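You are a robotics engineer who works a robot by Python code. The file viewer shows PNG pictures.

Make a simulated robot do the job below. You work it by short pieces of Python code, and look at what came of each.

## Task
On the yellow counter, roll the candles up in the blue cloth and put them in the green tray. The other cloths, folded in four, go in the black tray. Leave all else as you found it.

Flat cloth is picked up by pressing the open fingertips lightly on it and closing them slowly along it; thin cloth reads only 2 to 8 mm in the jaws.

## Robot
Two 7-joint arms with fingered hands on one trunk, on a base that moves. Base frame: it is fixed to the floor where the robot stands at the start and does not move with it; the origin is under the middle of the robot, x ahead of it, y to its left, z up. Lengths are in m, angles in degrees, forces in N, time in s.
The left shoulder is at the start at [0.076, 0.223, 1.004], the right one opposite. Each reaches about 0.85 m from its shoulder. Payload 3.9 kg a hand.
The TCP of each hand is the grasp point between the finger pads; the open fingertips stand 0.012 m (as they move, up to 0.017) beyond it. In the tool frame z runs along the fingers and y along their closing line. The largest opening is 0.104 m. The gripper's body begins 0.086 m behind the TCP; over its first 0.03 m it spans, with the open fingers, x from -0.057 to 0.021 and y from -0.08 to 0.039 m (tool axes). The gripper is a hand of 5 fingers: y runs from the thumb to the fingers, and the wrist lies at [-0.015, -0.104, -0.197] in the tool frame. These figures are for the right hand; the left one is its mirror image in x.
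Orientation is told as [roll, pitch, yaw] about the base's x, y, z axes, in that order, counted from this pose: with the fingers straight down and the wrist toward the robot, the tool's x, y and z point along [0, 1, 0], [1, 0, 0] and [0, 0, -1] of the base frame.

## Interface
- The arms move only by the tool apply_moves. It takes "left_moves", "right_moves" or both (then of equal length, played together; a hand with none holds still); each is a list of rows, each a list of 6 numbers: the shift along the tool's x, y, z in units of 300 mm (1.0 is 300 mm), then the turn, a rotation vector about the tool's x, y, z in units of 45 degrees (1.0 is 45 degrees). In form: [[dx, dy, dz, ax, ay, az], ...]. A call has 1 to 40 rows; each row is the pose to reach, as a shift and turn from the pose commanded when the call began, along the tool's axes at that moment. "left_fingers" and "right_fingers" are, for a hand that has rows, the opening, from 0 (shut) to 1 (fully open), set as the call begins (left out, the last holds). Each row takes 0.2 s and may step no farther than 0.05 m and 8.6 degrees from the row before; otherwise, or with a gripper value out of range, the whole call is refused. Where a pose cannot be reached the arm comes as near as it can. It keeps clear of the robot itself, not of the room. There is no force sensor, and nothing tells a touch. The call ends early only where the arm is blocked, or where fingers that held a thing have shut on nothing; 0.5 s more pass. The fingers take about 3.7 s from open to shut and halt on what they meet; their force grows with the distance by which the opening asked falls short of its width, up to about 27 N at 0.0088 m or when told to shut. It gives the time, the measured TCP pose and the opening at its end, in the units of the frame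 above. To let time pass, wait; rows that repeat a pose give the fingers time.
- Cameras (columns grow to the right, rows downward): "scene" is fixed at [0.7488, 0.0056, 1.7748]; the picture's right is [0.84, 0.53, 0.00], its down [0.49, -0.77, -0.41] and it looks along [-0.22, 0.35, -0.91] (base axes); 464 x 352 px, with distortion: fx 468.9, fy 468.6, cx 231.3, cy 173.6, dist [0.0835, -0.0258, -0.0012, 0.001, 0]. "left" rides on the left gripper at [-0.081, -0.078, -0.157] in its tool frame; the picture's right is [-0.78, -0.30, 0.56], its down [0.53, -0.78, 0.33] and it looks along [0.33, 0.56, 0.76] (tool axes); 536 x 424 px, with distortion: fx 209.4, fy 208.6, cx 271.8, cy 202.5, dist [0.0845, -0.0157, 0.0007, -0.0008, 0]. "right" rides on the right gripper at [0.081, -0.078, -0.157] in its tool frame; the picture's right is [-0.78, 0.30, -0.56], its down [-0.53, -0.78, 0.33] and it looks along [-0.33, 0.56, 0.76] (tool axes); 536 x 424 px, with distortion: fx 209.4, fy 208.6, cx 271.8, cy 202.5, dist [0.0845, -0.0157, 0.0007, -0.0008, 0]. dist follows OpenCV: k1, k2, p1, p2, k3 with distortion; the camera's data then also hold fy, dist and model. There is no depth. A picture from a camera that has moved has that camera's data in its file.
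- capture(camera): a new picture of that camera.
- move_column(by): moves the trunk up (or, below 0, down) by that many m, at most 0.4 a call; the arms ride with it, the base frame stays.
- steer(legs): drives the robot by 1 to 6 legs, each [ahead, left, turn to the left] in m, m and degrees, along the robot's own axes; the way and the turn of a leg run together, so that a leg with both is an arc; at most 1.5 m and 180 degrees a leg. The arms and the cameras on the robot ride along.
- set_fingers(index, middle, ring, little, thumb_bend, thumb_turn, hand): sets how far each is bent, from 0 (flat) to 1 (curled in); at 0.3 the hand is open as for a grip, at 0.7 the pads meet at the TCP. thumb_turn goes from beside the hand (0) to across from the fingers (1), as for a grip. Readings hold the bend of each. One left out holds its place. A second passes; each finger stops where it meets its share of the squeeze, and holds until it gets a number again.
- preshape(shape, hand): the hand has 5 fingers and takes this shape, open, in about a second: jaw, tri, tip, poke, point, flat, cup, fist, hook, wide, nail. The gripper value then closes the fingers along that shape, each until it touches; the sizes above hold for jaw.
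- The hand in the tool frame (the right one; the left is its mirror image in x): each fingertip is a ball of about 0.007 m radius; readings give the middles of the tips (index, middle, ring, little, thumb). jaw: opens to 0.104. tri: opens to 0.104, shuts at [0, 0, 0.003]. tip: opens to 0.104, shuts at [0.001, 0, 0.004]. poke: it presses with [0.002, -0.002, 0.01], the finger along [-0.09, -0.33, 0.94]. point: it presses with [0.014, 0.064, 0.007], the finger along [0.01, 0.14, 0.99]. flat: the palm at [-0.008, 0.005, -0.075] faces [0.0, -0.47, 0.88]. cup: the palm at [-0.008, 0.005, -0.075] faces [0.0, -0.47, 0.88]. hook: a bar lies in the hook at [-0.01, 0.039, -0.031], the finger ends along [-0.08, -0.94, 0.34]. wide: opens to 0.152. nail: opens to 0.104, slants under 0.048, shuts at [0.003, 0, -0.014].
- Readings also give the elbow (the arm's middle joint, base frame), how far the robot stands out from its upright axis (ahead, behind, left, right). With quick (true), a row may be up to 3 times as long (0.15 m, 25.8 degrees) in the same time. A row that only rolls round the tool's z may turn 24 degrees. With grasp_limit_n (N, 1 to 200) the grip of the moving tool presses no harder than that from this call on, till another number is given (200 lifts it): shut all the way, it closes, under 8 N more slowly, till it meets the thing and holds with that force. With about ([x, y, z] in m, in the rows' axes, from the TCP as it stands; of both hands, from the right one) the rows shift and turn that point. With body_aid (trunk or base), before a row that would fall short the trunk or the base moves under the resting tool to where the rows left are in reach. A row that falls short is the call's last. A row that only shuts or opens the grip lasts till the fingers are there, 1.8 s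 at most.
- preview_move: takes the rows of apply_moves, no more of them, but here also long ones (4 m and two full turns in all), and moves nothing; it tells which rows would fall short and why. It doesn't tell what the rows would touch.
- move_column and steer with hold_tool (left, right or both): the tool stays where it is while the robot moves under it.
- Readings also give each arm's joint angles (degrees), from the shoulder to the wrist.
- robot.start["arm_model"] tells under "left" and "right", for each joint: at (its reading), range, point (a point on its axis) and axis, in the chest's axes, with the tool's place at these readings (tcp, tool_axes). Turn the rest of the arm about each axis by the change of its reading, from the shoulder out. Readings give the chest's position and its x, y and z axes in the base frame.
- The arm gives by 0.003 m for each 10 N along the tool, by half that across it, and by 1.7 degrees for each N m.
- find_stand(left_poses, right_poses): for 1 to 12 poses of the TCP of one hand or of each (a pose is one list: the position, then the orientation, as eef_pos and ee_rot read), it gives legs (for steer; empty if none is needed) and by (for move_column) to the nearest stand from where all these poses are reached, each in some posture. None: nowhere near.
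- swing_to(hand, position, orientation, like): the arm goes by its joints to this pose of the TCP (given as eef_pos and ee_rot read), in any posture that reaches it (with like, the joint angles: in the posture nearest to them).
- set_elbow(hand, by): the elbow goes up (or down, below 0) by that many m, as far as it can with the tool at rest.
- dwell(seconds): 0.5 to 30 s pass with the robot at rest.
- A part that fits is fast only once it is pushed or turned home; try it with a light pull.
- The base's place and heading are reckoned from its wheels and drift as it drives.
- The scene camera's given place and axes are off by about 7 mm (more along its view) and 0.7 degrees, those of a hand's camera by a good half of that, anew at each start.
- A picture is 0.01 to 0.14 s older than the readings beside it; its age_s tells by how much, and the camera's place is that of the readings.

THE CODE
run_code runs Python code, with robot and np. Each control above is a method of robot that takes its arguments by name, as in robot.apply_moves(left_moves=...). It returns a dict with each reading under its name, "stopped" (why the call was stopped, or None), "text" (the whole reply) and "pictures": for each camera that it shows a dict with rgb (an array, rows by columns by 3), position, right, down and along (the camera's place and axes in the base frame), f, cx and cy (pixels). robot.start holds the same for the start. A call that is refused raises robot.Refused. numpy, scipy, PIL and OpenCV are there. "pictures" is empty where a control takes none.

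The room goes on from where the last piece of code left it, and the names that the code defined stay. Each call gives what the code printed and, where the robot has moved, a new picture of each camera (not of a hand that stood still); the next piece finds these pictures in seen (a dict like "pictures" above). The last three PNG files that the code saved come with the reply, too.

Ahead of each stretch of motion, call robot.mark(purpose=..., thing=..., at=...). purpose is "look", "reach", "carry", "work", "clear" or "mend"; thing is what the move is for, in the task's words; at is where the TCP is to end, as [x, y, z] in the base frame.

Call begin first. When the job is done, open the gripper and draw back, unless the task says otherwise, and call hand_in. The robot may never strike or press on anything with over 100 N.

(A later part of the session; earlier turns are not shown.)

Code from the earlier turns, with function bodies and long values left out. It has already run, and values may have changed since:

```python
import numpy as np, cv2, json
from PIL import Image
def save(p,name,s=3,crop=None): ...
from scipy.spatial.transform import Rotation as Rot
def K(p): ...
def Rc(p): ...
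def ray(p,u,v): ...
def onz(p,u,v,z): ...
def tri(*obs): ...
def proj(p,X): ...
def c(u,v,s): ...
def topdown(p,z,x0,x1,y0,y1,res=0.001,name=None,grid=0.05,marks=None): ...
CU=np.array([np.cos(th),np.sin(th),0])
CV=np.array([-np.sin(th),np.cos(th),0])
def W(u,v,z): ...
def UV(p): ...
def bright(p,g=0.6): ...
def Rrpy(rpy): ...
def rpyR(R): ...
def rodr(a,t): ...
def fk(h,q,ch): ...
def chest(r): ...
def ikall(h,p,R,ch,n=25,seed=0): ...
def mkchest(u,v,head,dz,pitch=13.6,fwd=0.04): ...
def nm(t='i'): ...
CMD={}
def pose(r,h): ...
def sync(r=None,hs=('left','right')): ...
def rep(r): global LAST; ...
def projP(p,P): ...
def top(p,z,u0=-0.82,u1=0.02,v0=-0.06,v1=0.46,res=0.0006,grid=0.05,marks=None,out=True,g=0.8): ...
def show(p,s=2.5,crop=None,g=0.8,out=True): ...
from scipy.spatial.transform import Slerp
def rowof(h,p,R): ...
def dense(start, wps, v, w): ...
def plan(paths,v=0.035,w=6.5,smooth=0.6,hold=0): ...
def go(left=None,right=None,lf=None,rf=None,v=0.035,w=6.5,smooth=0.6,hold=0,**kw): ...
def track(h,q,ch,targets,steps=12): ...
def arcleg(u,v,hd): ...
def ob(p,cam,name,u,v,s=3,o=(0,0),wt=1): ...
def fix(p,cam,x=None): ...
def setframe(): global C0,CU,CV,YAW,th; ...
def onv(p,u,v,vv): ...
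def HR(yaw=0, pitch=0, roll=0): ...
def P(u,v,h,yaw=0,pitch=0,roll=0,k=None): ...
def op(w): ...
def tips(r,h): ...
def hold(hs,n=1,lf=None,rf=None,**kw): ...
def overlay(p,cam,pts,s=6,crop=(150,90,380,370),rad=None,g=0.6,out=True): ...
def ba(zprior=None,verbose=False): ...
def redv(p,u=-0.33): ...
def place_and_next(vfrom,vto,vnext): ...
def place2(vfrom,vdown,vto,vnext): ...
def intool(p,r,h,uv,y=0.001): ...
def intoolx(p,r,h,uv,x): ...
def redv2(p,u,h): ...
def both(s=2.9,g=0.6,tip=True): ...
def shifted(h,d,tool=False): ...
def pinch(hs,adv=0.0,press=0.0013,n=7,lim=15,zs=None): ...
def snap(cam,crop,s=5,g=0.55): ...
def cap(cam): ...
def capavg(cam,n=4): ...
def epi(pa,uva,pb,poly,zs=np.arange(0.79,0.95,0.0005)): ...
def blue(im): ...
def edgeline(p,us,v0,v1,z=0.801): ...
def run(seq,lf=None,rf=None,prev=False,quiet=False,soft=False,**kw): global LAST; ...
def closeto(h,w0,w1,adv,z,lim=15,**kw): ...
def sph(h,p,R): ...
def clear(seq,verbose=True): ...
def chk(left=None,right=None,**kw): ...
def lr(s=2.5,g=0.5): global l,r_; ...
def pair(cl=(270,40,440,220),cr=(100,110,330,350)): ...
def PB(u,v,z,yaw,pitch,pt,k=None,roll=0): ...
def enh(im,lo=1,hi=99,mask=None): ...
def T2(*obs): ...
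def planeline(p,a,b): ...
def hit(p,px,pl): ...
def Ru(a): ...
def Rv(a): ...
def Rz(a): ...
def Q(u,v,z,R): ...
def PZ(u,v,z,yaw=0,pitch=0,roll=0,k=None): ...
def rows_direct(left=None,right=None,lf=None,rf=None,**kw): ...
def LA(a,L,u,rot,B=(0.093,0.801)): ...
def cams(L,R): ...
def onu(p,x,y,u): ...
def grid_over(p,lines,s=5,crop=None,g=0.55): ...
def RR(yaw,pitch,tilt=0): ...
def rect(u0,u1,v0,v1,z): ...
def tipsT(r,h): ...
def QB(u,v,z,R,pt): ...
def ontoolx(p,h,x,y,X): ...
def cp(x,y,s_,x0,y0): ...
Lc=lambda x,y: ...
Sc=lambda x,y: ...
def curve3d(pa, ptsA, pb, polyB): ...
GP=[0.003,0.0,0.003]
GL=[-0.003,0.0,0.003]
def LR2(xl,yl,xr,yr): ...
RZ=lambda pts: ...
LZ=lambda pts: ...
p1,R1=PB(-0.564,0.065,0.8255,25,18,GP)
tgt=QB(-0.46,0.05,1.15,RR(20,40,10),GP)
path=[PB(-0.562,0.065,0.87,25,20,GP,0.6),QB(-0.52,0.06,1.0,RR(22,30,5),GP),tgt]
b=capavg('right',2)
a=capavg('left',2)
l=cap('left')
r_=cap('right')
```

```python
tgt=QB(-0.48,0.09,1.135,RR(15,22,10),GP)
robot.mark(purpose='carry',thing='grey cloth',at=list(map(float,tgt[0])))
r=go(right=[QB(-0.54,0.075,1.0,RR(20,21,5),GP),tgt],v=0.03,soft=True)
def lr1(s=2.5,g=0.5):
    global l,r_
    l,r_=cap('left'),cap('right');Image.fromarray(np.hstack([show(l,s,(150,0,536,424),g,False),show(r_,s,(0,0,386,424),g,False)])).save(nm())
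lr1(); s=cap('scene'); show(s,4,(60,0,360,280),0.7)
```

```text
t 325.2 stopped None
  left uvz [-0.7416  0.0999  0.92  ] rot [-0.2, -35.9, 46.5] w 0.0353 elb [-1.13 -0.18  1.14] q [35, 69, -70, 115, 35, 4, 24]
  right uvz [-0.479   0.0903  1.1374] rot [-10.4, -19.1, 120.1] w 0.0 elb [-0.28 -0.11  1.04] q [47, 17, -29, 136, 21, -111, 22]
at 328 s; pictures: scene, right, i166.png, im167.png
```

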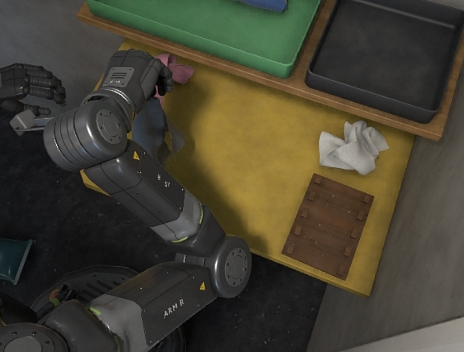

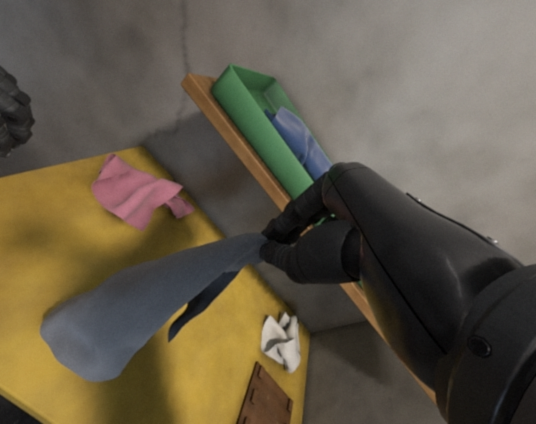

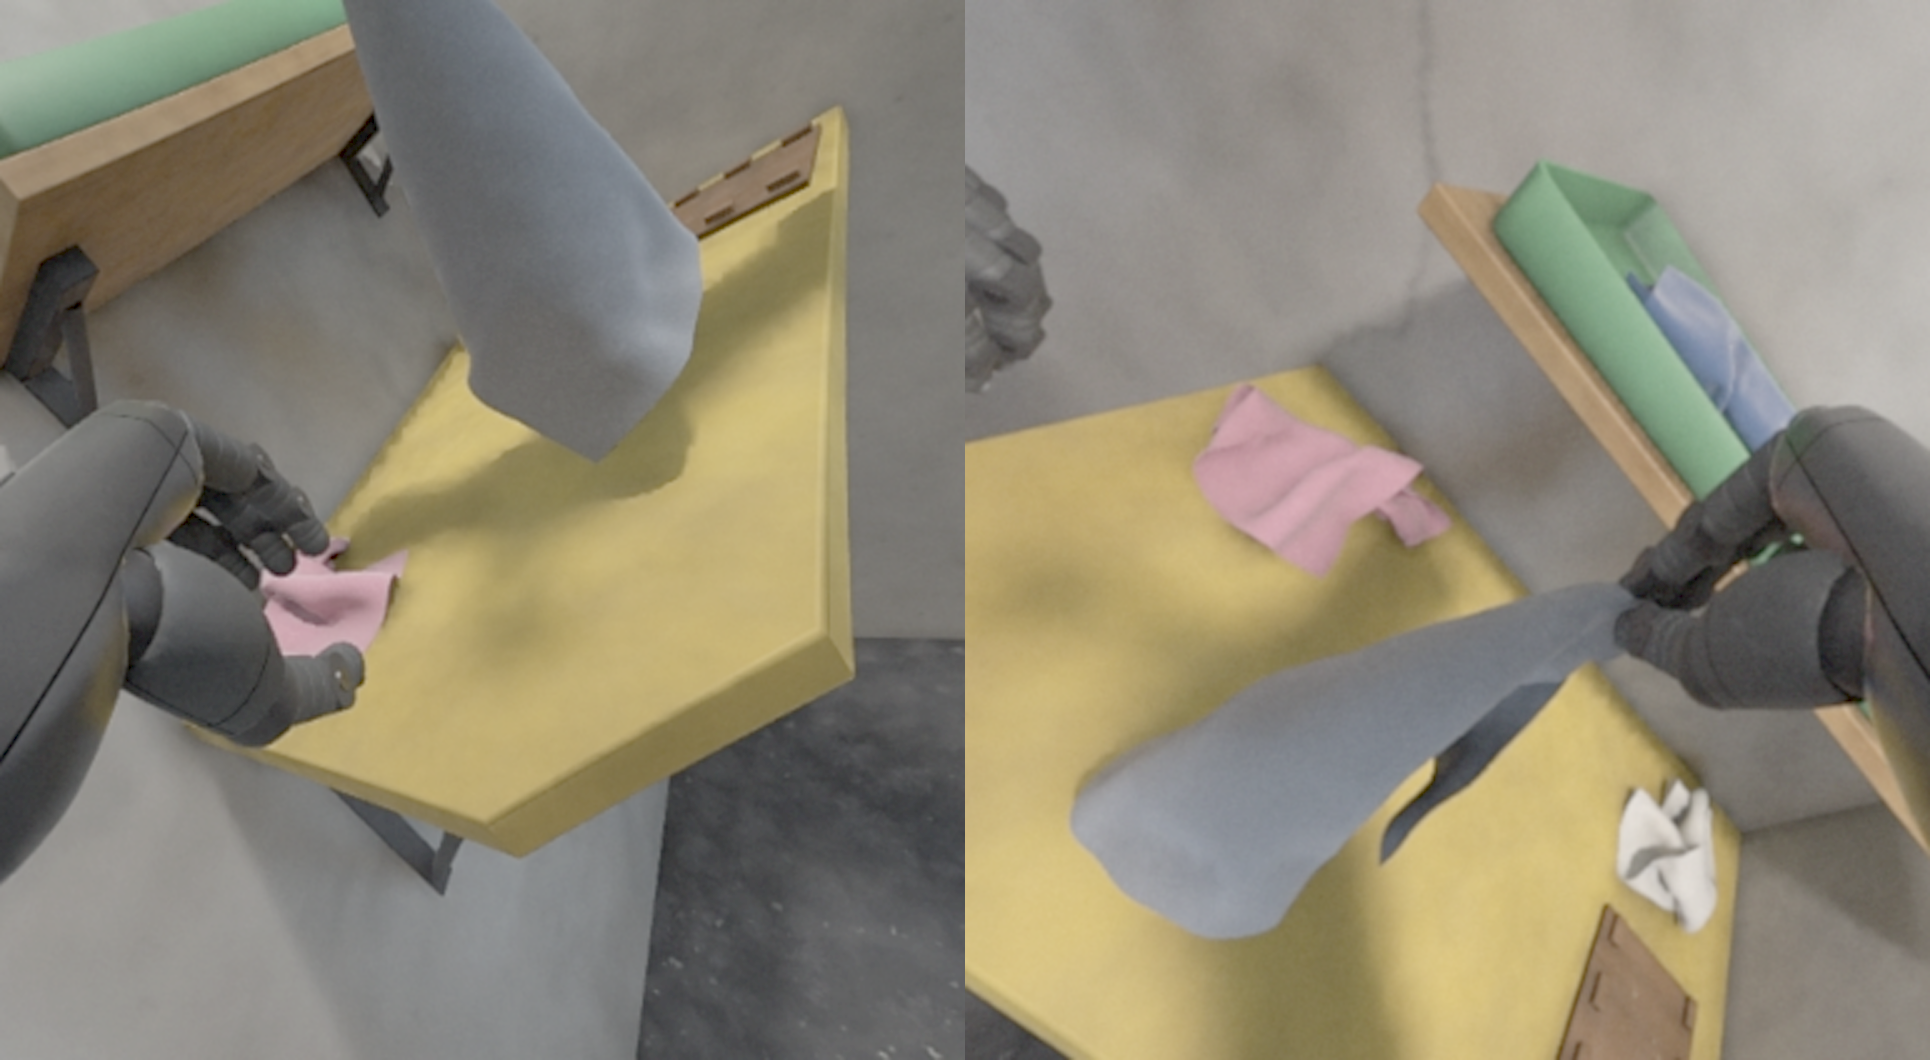

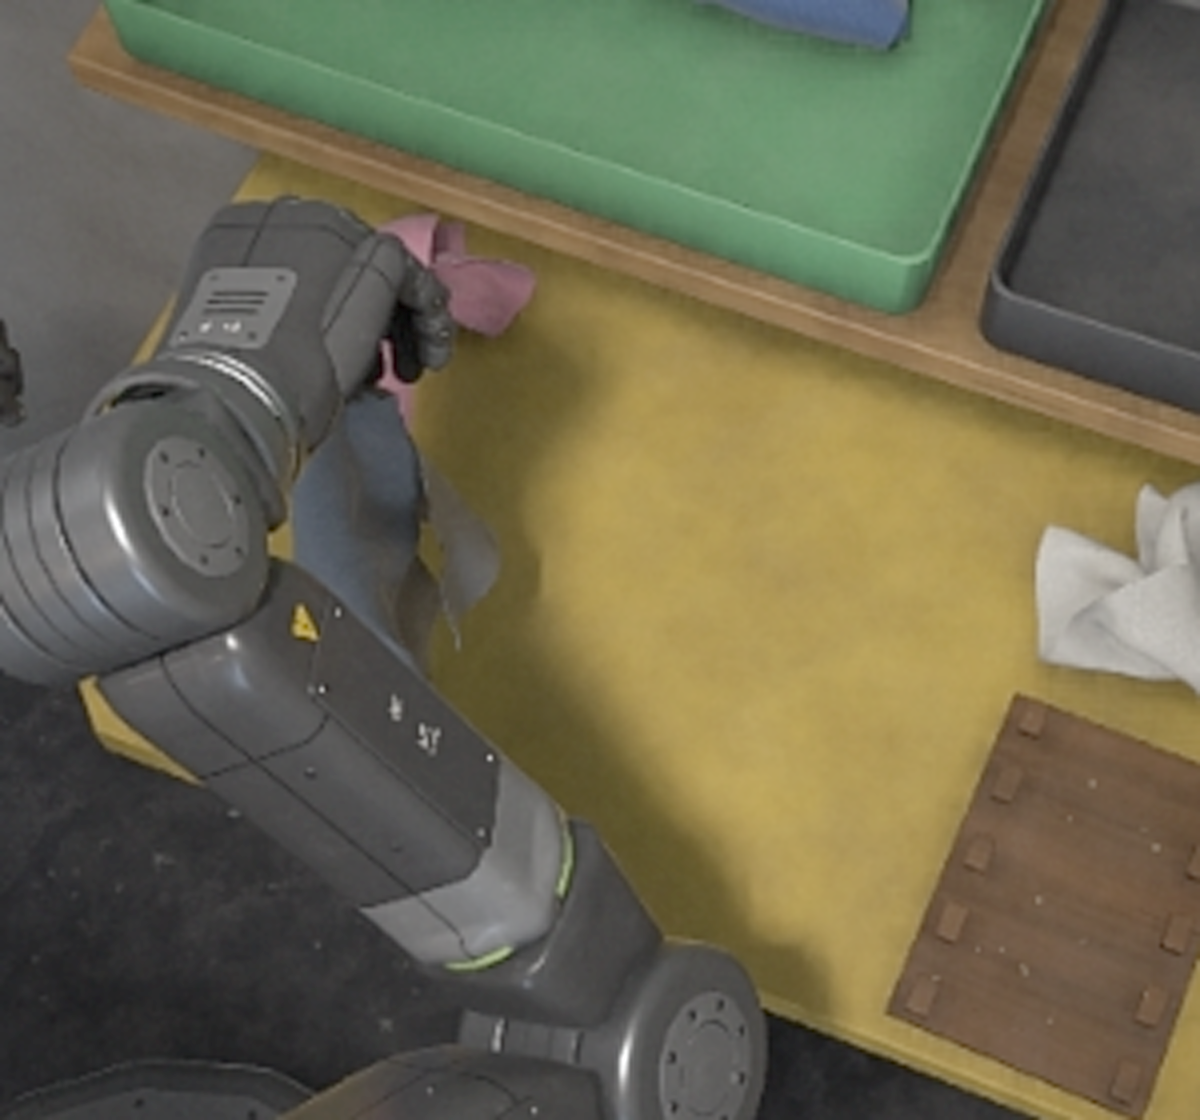

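```python
s=cap('scene'); r_=cap('right'); l=cap('left')
show(s,12,(120,85,200,185),0.55)
show(r_,5,(20,210,290,400),0.45)
print(T2((s,*cp(458,645,4,60,0)),(r_,*cp(1382-965,863,2.5,0,0))))
for z in (0.81,0.83,0.85): print(UV(onz(l,*cp(597,460,2.5,150,0),z)))
```

```text
(array([-0.4436,  0.0604,  0.9539]), [0.0035, 0.0035])
[-0.5246  0.0963  0.81  ]
[-0.5558  0.0805  0.83  ]
[-0.5869  0.0648  0.85  ]
at 330 s; pictures: im168.png, im169.png
```

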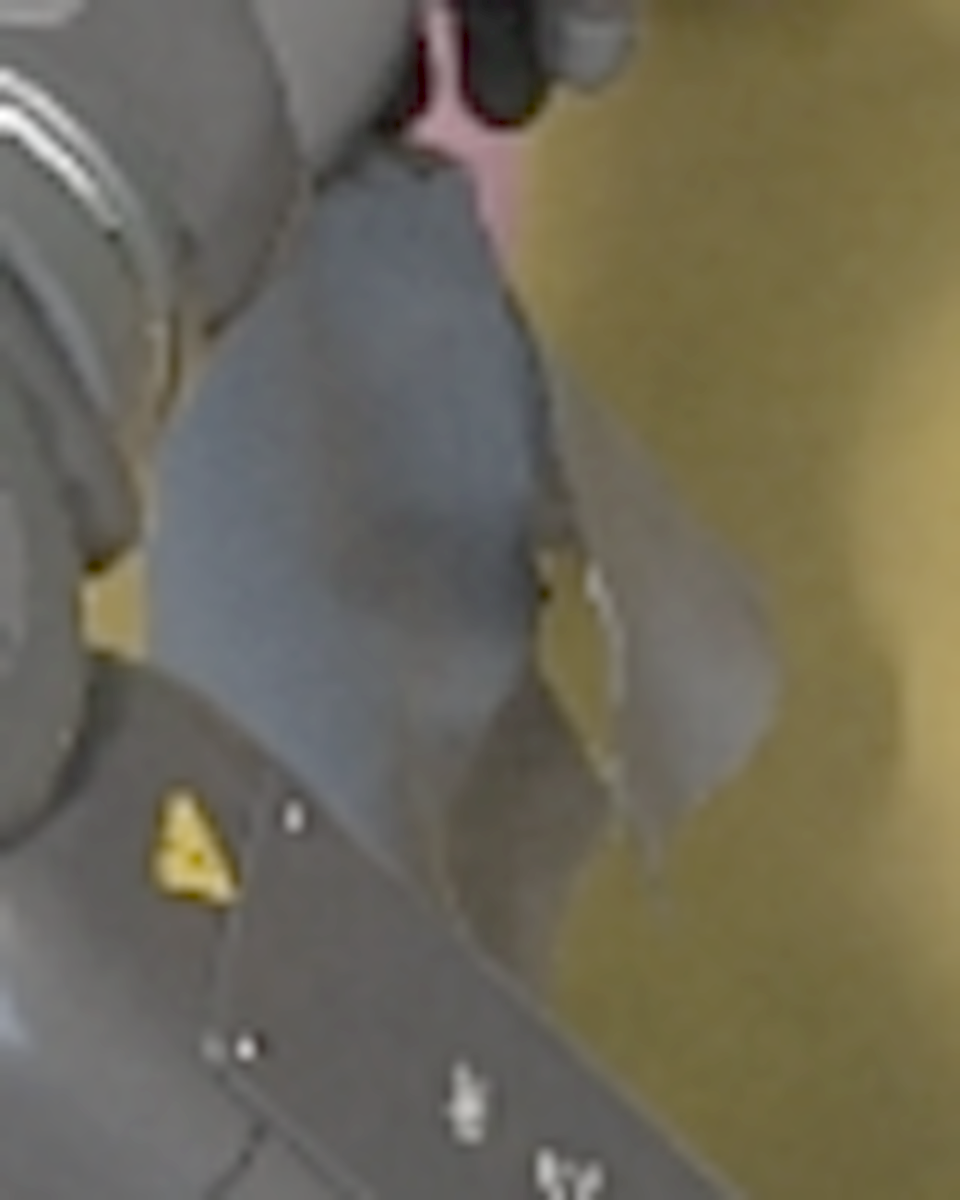

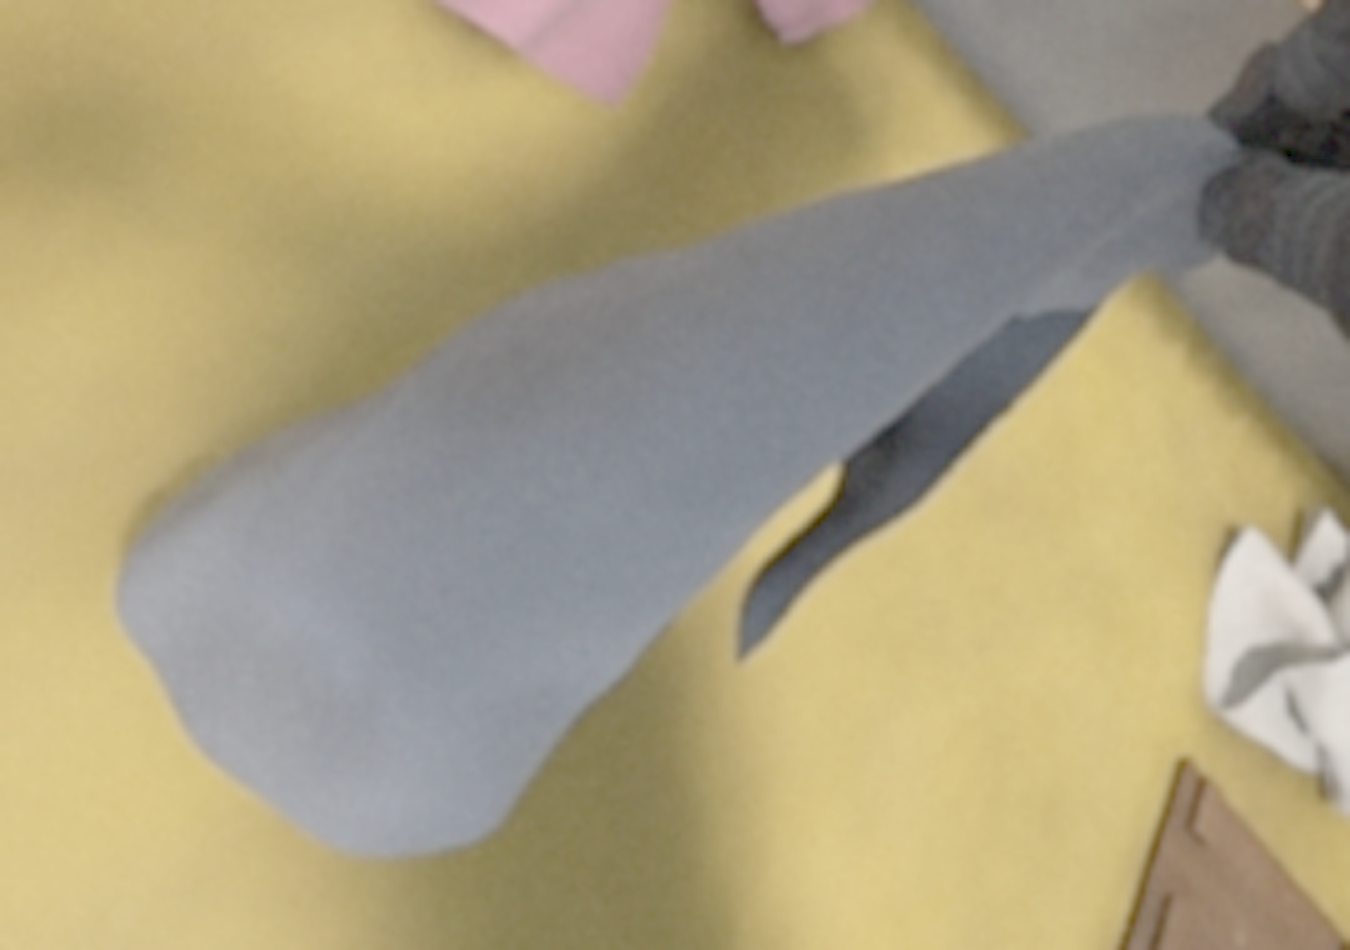

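```python
for z in (0.90,0.92,0.94,0.96): print(z,UV(onz(s,*cp(655,872,12,120,85),z)).round(3),UV(onz(r_,*cp(740,660,5,20,210),z)).round(3))
print(T2((s,*cp(655,872,12,120,85)),(r_,*cp(740,660,5,20,210))))
print('cams',UV(s['position']),UV(r_['position']))
for yaw in (-45,-60,-75):
  for t in [QB(-0.44,0.10,1.145,RR(yaw,15,0),GP),QB(-0.44,0.10,1.145,RR(yaw,30,-15),GP)]:
    print(yaw);chk(right=[t])
print(robot.start['arm_model']['right'])
```

```text
0.9 [-0.463  0.093  0.9  ] [-0.426  0.081  0.9  ]
0.92 [-0.457  0.085  0.92 ] [-0.433  0.073  0.92 ]
0.94 [-0.451  0.077  0.94 ] [-0.44   0.065  0.94 ]
0.96 [-0.445  0.069  0.96 ] [-0.447  0.057  0.96 ]
(array([-0.4454,  0.0642,  0.957 ]), [0.0054, 0.0054])
cams [-0.1964 -0.2557  1.7736] [-0.5463 -0.0573  1.2428]
-45
clear {}
12 rows every row is in reach
right 
-45
clear {}
12 rows every row is in reach
right 
-60
clear {}
14 rows every row is in reach
right 
-60
clear {}
15 rows every row is in reach
right 
-75
clear {}
17 rows every row is in reach
right 
-75
clear {}
17 rows every row is in reach
right 
{'at': [113.31, 14.66, -74.95, 89.7, -116.24, 96.64, -109.91], 'range': [[-66.0, 170.0], [-23.0, 147.0], [-147.0, 147.0], [2.0, 144.0], [-164.0, 164.0], [-115.0, 115.0], [-172.0, 172.0]], 'point': [[0.0367, -0.1546, -0.0001], [0.0367, -0.2241, -0.0001], [0.1239, -0.249, 0.0377], [0.3298, -0.2884, 0.1328], [0.3596, -0.2033, 0.1733], [0.3853, -0.0116, 0.2429], [0.4278, -0.0114, 0.2079]], 'axis': [[0.0002, -1.0, -0.001], [0.3986, 0.001, -0.9171], [0.8873, -0.2533, 0.3854], [-0.4452, -0.2522, 0.8592], [0.1251, 0.9326, 0.3385], [-0.5985, 0.343, -0.7239], [0.7715, 0.0036, -0.6362]], 'slides': [False, False, False, False, False, False, False], 'tcp': [0.5329, 0.0043, 0.0755], 'tool_axes': [[-0.001, 1.0, 0.0044], [0.9724, 0.0,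 0.2333], [0.2333, 0.0045, -0.9724]]}
at 330 s; pictures: scene
```

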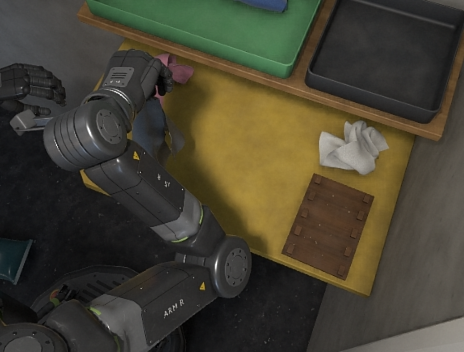

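```python
pl=cp(597,460,2.5,150,0)
curve3d(l,[pl,cp(470,385,2.5,150,0),cp(690,350,2.5,150,0),cp(698,245,2.5,150,0)],r_,[cp(x,y,5,20,210) for x,y in [(380,400),(240,450),(135,545),(118,600),(190,740),(330,848),(420,857),(497,828),(570,725),(680,612)]])
o,d=ray(l,*pl)
line=[tuple(UV(o+d*t)) for t in np.linspace(0.2,0.42,12)]
grid_over(r_,[(line,(255,0,0),'')]+[([q],(0,255,0),'%.2f'%q[2]) for q in line[::2]],4,(0,200,300,424));
```

```text
[388.3 183.5] (array([-0.5504,  0.0835,  0.8266]), 0.0002)
[337.5 153.5] (array([-0.5521,  0.0961,  0.8983]), 0.0224)
[425.5 139.5] (array([-0.5308,  0.0284,  0.863 ]), 0.0001)
[428.7  97.5] (array([-0.5127,  0.0137,  0.9034]), 0.0)
at 330 s; pictures: i170.png
```

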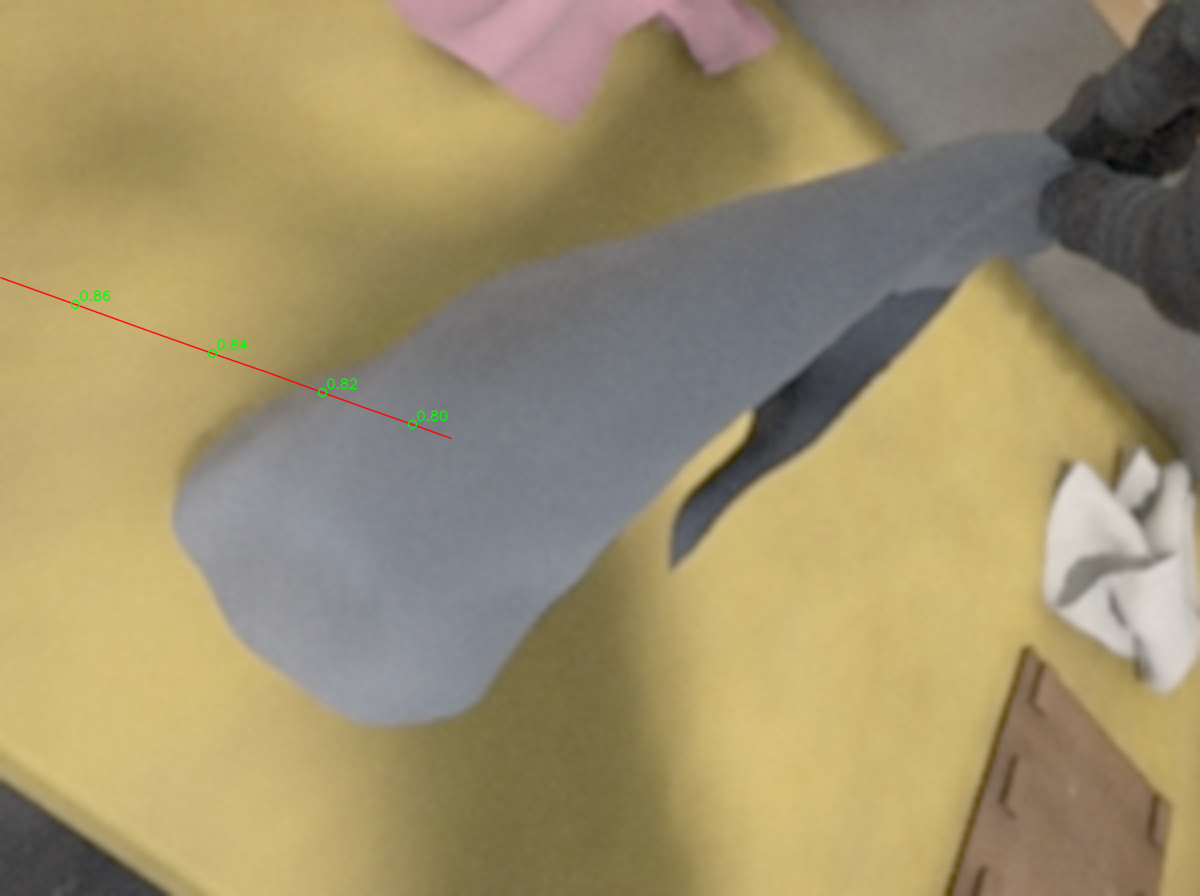

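```python
tgt=QB(-0.45,0.09,1.145,RR(-65,22,-5),GP)
robot.mark(purpose='work',thing='grey cloth',at=list(map(float,tgt[0])))
r=go(right=[tgt],w=7,smooth=0.9,hold=2,soft=True)
lr1(); s=cap('scene'); show(s,5,(60,20,280,260),0.6)
```

```text
t 333.2 stopped None
  left uvz [-0.7414  0.1002  0.92  ] rot [-0.2, -35.9, 46.5] w 0.0353 elb [-1.13 -0.18  1.14] q [35, 69, -70, 115, 35, 4, 24]
  right uvz [-0.4511  0.0877  1.1466] rot [2.0, -17.6, 36.1] w 0.0 elb [-0.31 -0.07  1.41] q [122, 14, -112, 110, 84, -114, 146]
at 336 s; pictures: scene, right, i171.png, im172.png
```

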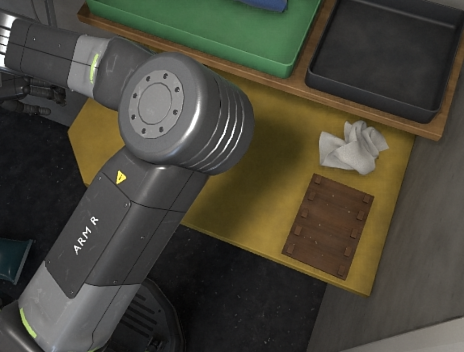

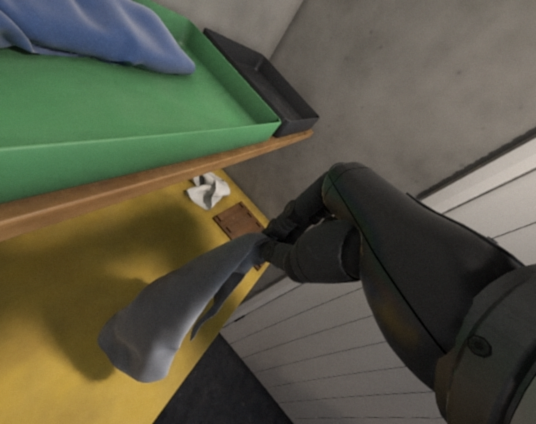

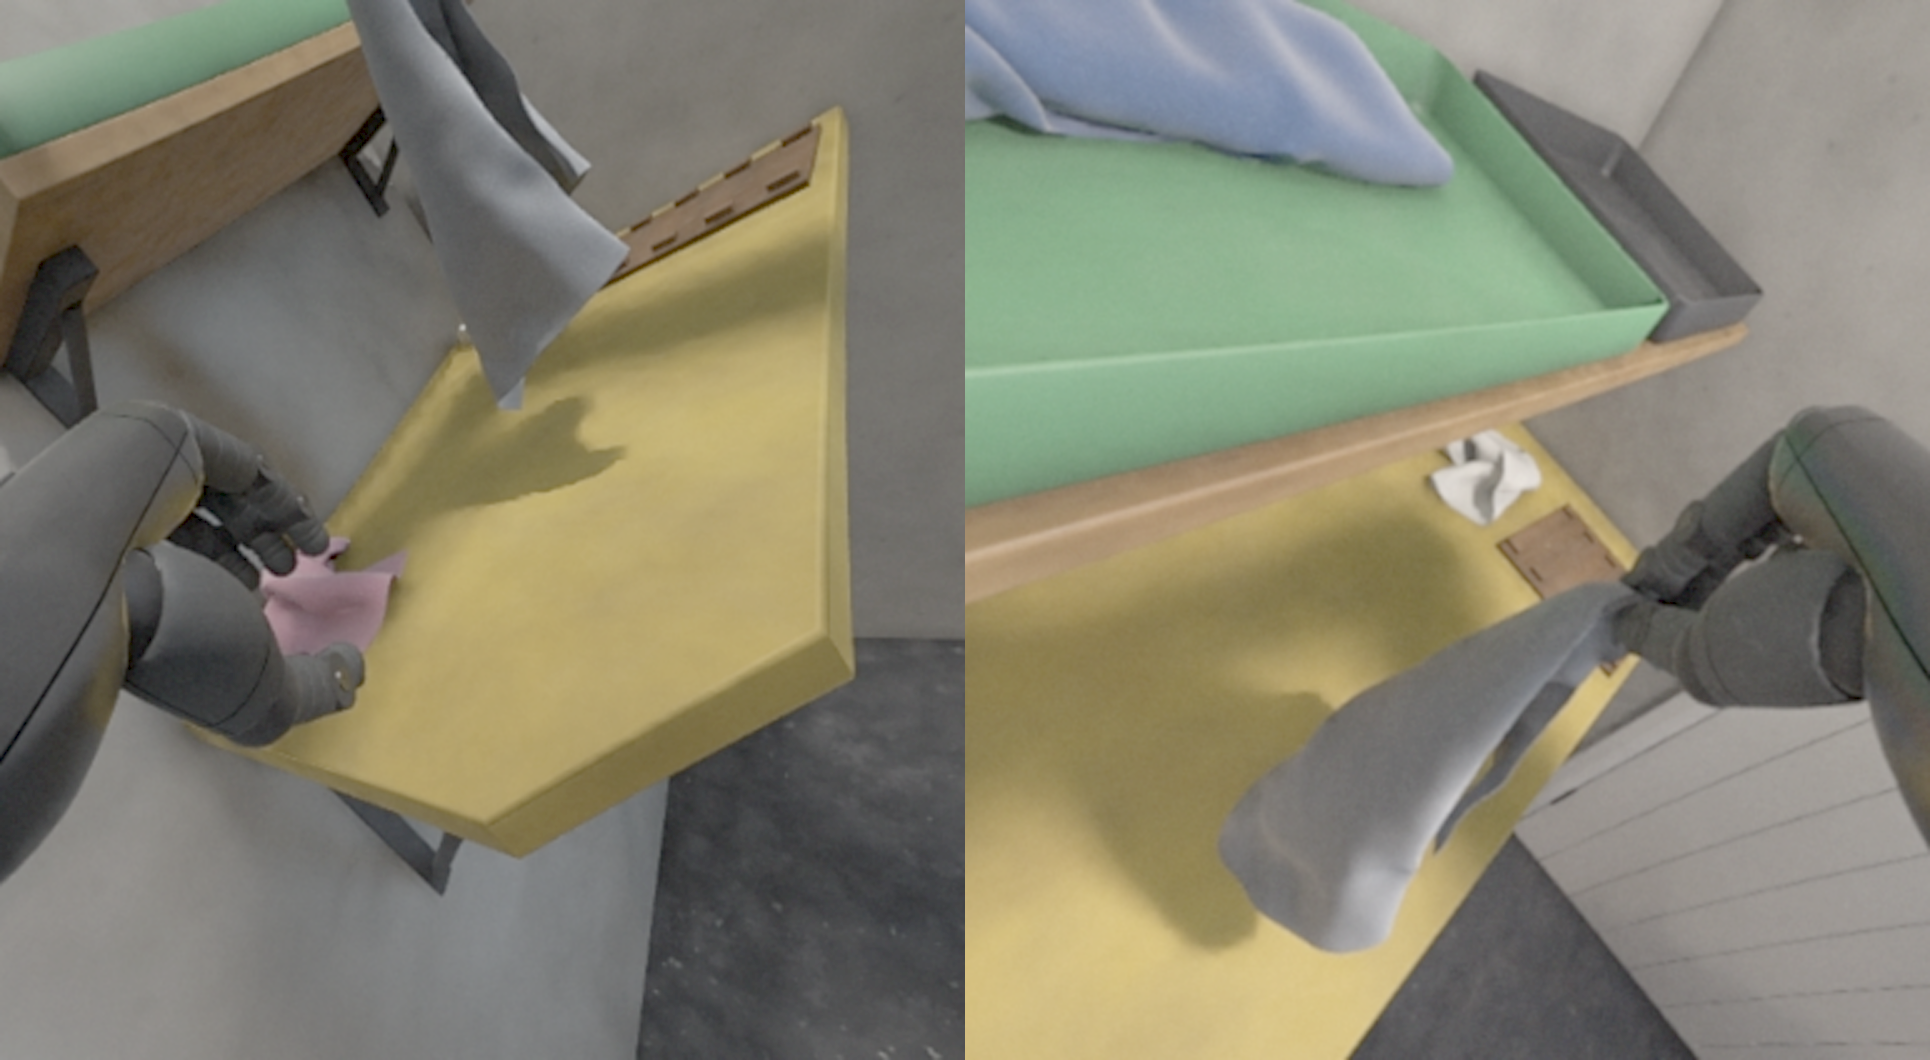

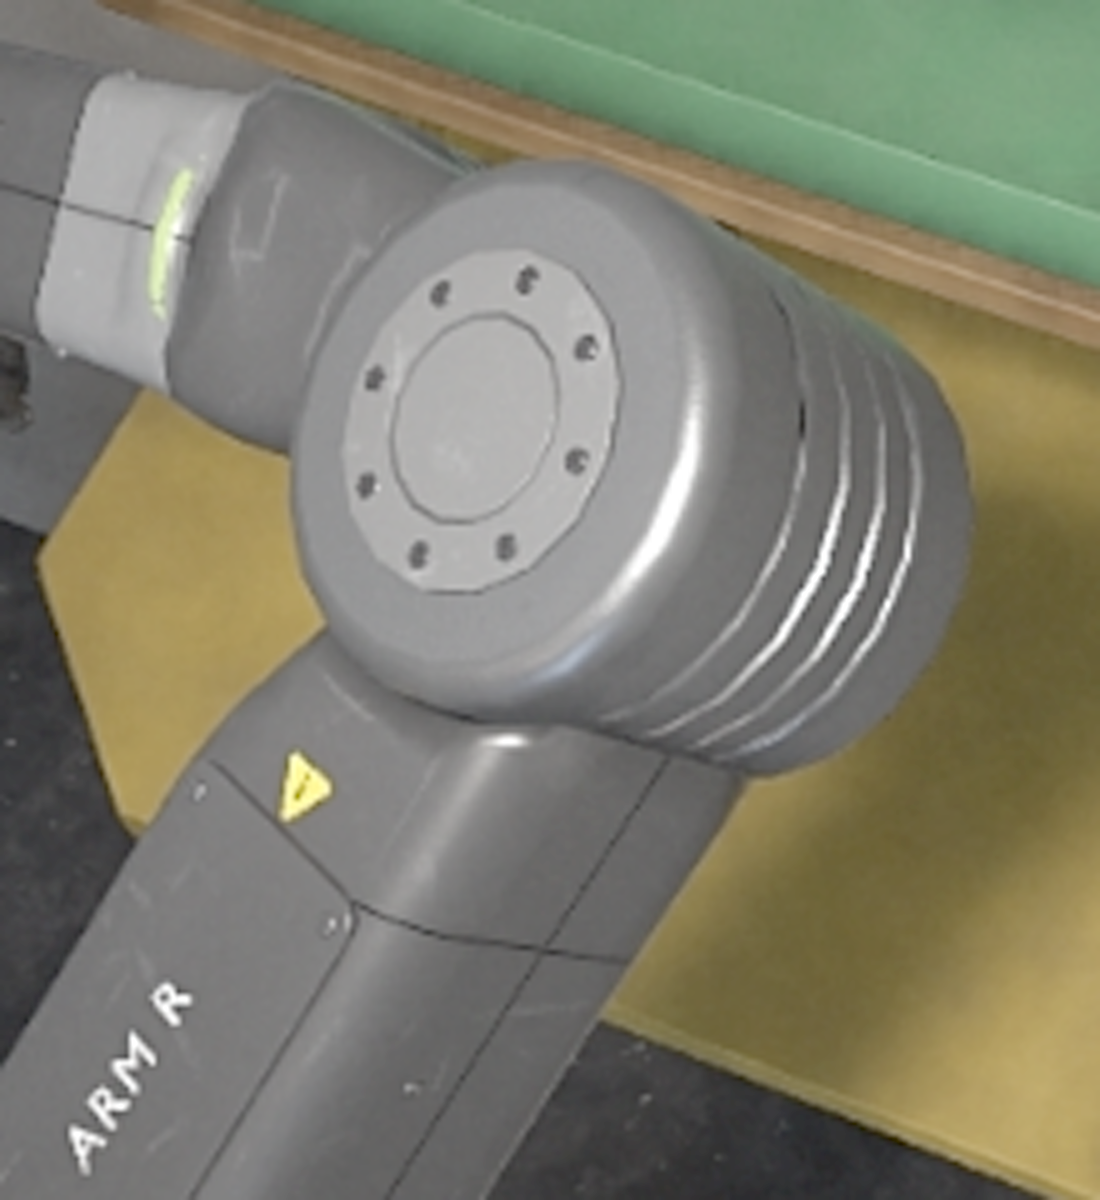

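```python
l=cap('left');r_=cap('right')
show(l,6,(280,0,420,175),0.5)
show(r_,6,(85,220,285,395),0.45)
print('far',LR2(590,167,1435,853))
print('near',LR2(627,247,1385,940))
```

```text
far (array([-0.475 ,  0.0544,  0.9535]), [0.0074, 0.0074])
near (array([-0.5009,  0.0438,  0.9146]), [0.0034, 0.0034])
at 336 s; pictures: im173.png, im174.png
```

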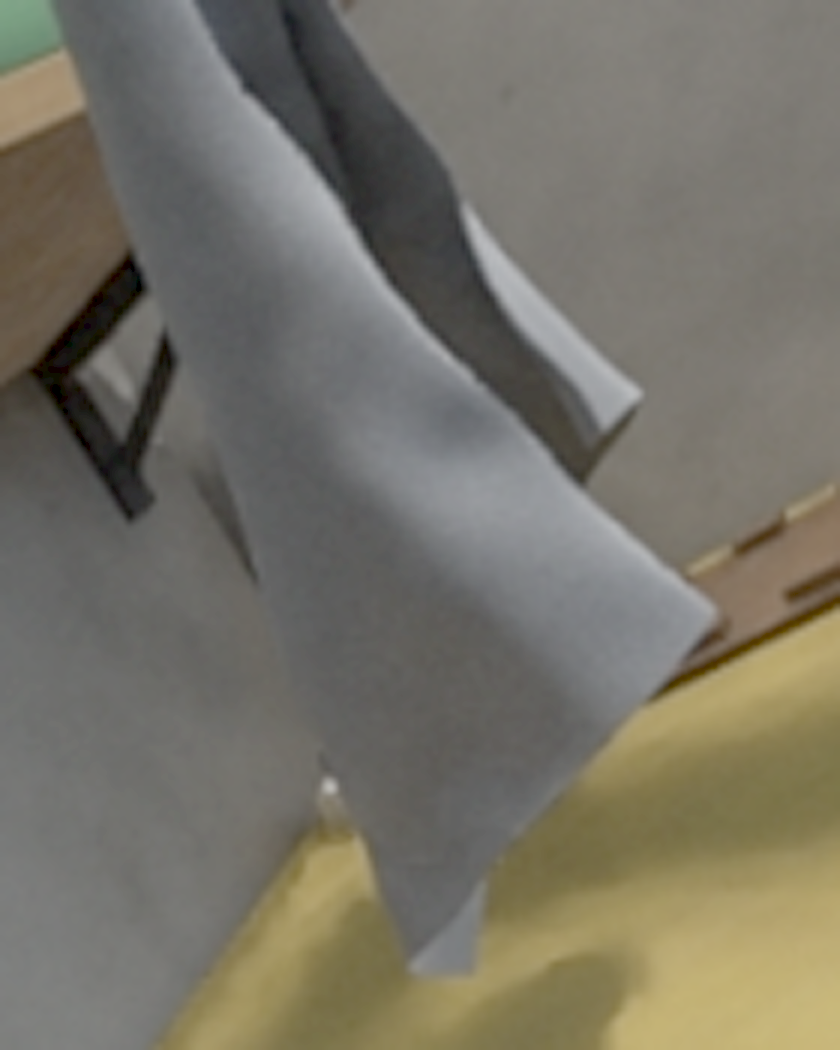

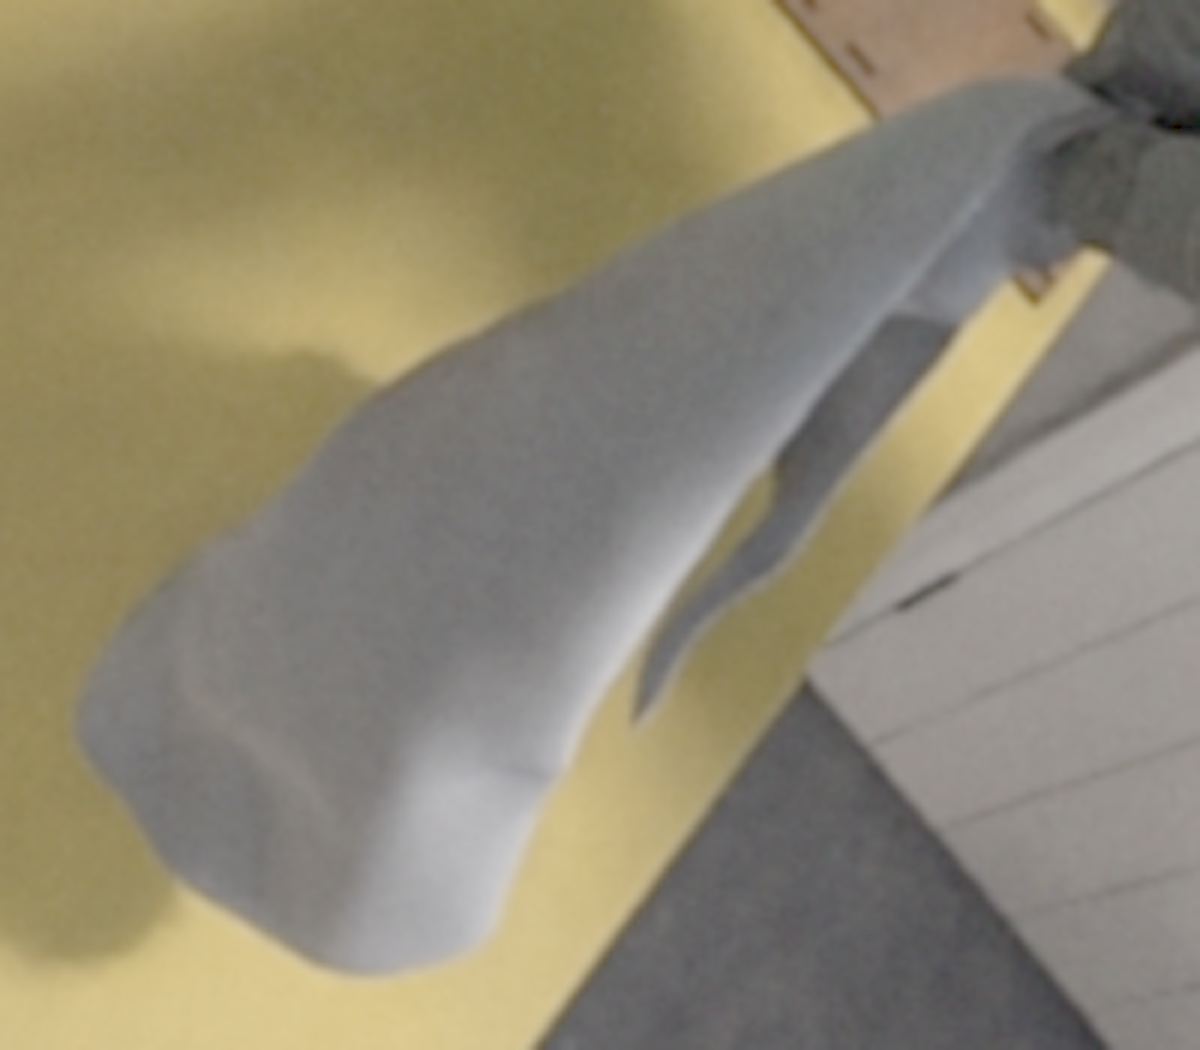

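```python
LZ=lambda pts:[cp(x,y,6,280,0) for x,y in pts]
RZ=lambda pts:[cp(x,y,6,85,220) for x,y in pts]
print(T2((l,*LZ([(603,440)])[0]),(r_,*RZ([(635,725)])[0])))
print('hem1');curve3d(l,LZ([(603,440),(570,385),(520,325),(490,285),(462,205),(440,160),(385,85),(335,10)]),r_,RZ([(635,725),(670,685),(700,630),(775,570),(850,465),(955,325),(1010,275)]))
print('hem1 other edge');curve3d(l,LZ([(603,440),(570,385),(520,325),(490,285),(462,205)]),r_,RZ([(635,725),(640,675),(680,600),(765,520),(778,470)]))
print('bulge bottom');curve3d(l,LZ([(718,615),(650,700),(580,775),(500,855),(410,968)]),r_,RZ([(560,770),(510,870),(490,935),(440,965),(360,975),(300,955),(175,880),(78,725),(130,615),(200,550)]))
print(UV(l['position']),UV(r_['position']))
```

```text
(array([-0.4742,  0.0572,  0.9522]), [0.0017, 0.0017])
hem1
[380.   72.8] (array([-0.465 ,  0.0583,  0.9514]), 0.0)
[374.5  63.7] (array([-0.456 ,  0.0622,  0.9648]), 0.0)
[366.2  53.7] (array([-0.4605,  0.064 ,  0.9825]), 0.0001)
[361.2  47. ] (array([-0.4622,  0.065 ,  0.9933]), 0.0)
[356.5  33.7] (array([-0.4518,  0.0666,  1.01  ]), 0.0)
[352.8  26.2] (array([-0.4434,  0.0692,  1.0205]), 0.0)
[343.7  13.7] (array([-0.4412,  0.073 ,  1.0401]), 0.0)
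[335.3   1.2] (array([-0.4373,  0.0766,  1.0587]), 0.0)
hem1 other edge
[380.   72.8] (array([-0.4379,  0.067 ,  0.9476]), 0.0)
[374.5  63.7] (array([-0.4375,  0.0681,  0.9629]), 0.0)
[366.2  53.7] (array([-0.4426,  0.07  ,  0.9814]), 0.0001)
[361.2  47. ] (array([-0.4481,  0.0707,  0.9927]), 0.0009)
[356.5  33.7] (array([-0.455 ,  0.0697,  1.0088]), 0.0042)
bulge bottom
[399.2 102. ] (array([-0.5009,  0.0457,  0.9113]), 0.0025)
[387.8 116.2] (array([-0.514 ,  0.0565,  0.9062]), 0.0)
[376.2 128.7] (array([-0.5219,  0.0726,  0.9003]), 0.0002)
[362.8 142. ] (array([-0.5255,  0.0951,  0.8919]), 0.0001)
[347.8 160.8] (array([-0.4848,  0.1561,  0.8552]), 0.0)
[-0.825  -0.0555  1.0027] [-0.5944  0.1093  1.2745]
at 336 s; pictures: none, as the robot has not moved
```

```python
M_=np.stack([CU,CV,np.array([0,0,1.])],1)
def RAX(y,z):
    y=np.array(y,float);z=np.array(z,float);y/=np.linalg.norm(y);z=z-y*(y@z);z/=np.linalg.norm(z);return M_@np.stack([np.cross(y,z),y,z],1)
def RA(a,d,h='left'):
    a=np.radians(a);d=np.radians(d);sg=1 if h=='left' else -1
    return RAX((-np.sin(a),np.cos(a),0),(sg*np.cos(a)*np.cos(d),sg*np.sin(a)*np.cos(d),-np.sin(d)))
Rl=RA(52,25)
GB=(-0.460,0.059,0.960)
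pre=QB(-0.475,0.005,0.972,Rl,GL)
mid=QB(-0.62,0.0,0.96,Slerp([0,1],Rot.from_matrix([CMD['left'][1],Rl]))(0.55).as_matrix(),GL)
print(np.degrees(Rot.from_matrix(CMD['left'][1].T@Rl).magnitude()))
chk(left=[mid,pre,QB(*GB,Rl,GL)],w=8)
seq=plan({'left':[mid,pre]},0.035,8)
for p,R in seq['left'][::2]:
    X,rad=sph('left',p,R); j=np.argmin(np.hypot(X[:,0]+0.48,X[:,1]-0.10)-rad); print(UV(p).round(3),X[j].round(3),rad[j])
```

```text
104.73663339660797
clear {}
17 rows every row is in reach
left 
[-0.732  0.093  0.923] [-0.727  0.093  0.964] 0.014
[-0.703  0.068  0.933] [-0.705  0.072  0.974] 0.014
[-0.672  0.041  0.943] [-0.682  0.048  0.983] 0.014
[-0.643  0.015  0.953] [-0.66   0.023  0.99 ] 0.014
[-0.605 -0.     0.961] [-0.63   0.007  0.994] 0.014
[-0.558  0.     0.965] [-0.589  0.005  0.992] 0.014
[-0.511  0.001  0.968] [-0.546  0.002  0.99 ] 0.014
[-0.477  0.002  0.971] [-0.515 -0.001  0.988] 0.014
at 336 s; pictures: scene
```

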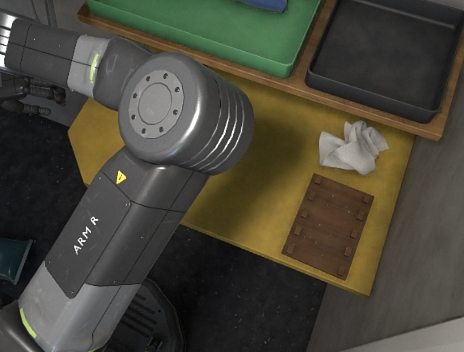

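```python
robot.mark(purpose='reach',thing='grey cloth',at=list(map(float,QB(*GB,Rl,GL)[0])))
pre=QB(-0.475,0.008,0.970,Rl,GL)
r=go(left=[mid,pre],w=8,lf=op(0.022),soft=True)
lr1()
```

```text
t 340.8 stopped None
  left uvz [-0.4781  0.0051  0.9687] rot [-65.0, 0.1, 153.6] w 0.0232 elb [-0.79 -0.2   0.93] q [17, -2, -80, 110, 124, 102, -38]
  right uvz [-0.449   0.0875  1.1467] rot [2.0, -17.6, 35.7] w 0.0 elb [-0.31 -0.06  1.41] q [122, 13, -112, 110, 85, -114, 146]
at 341 s; pictures: scene, left, i175.png
```

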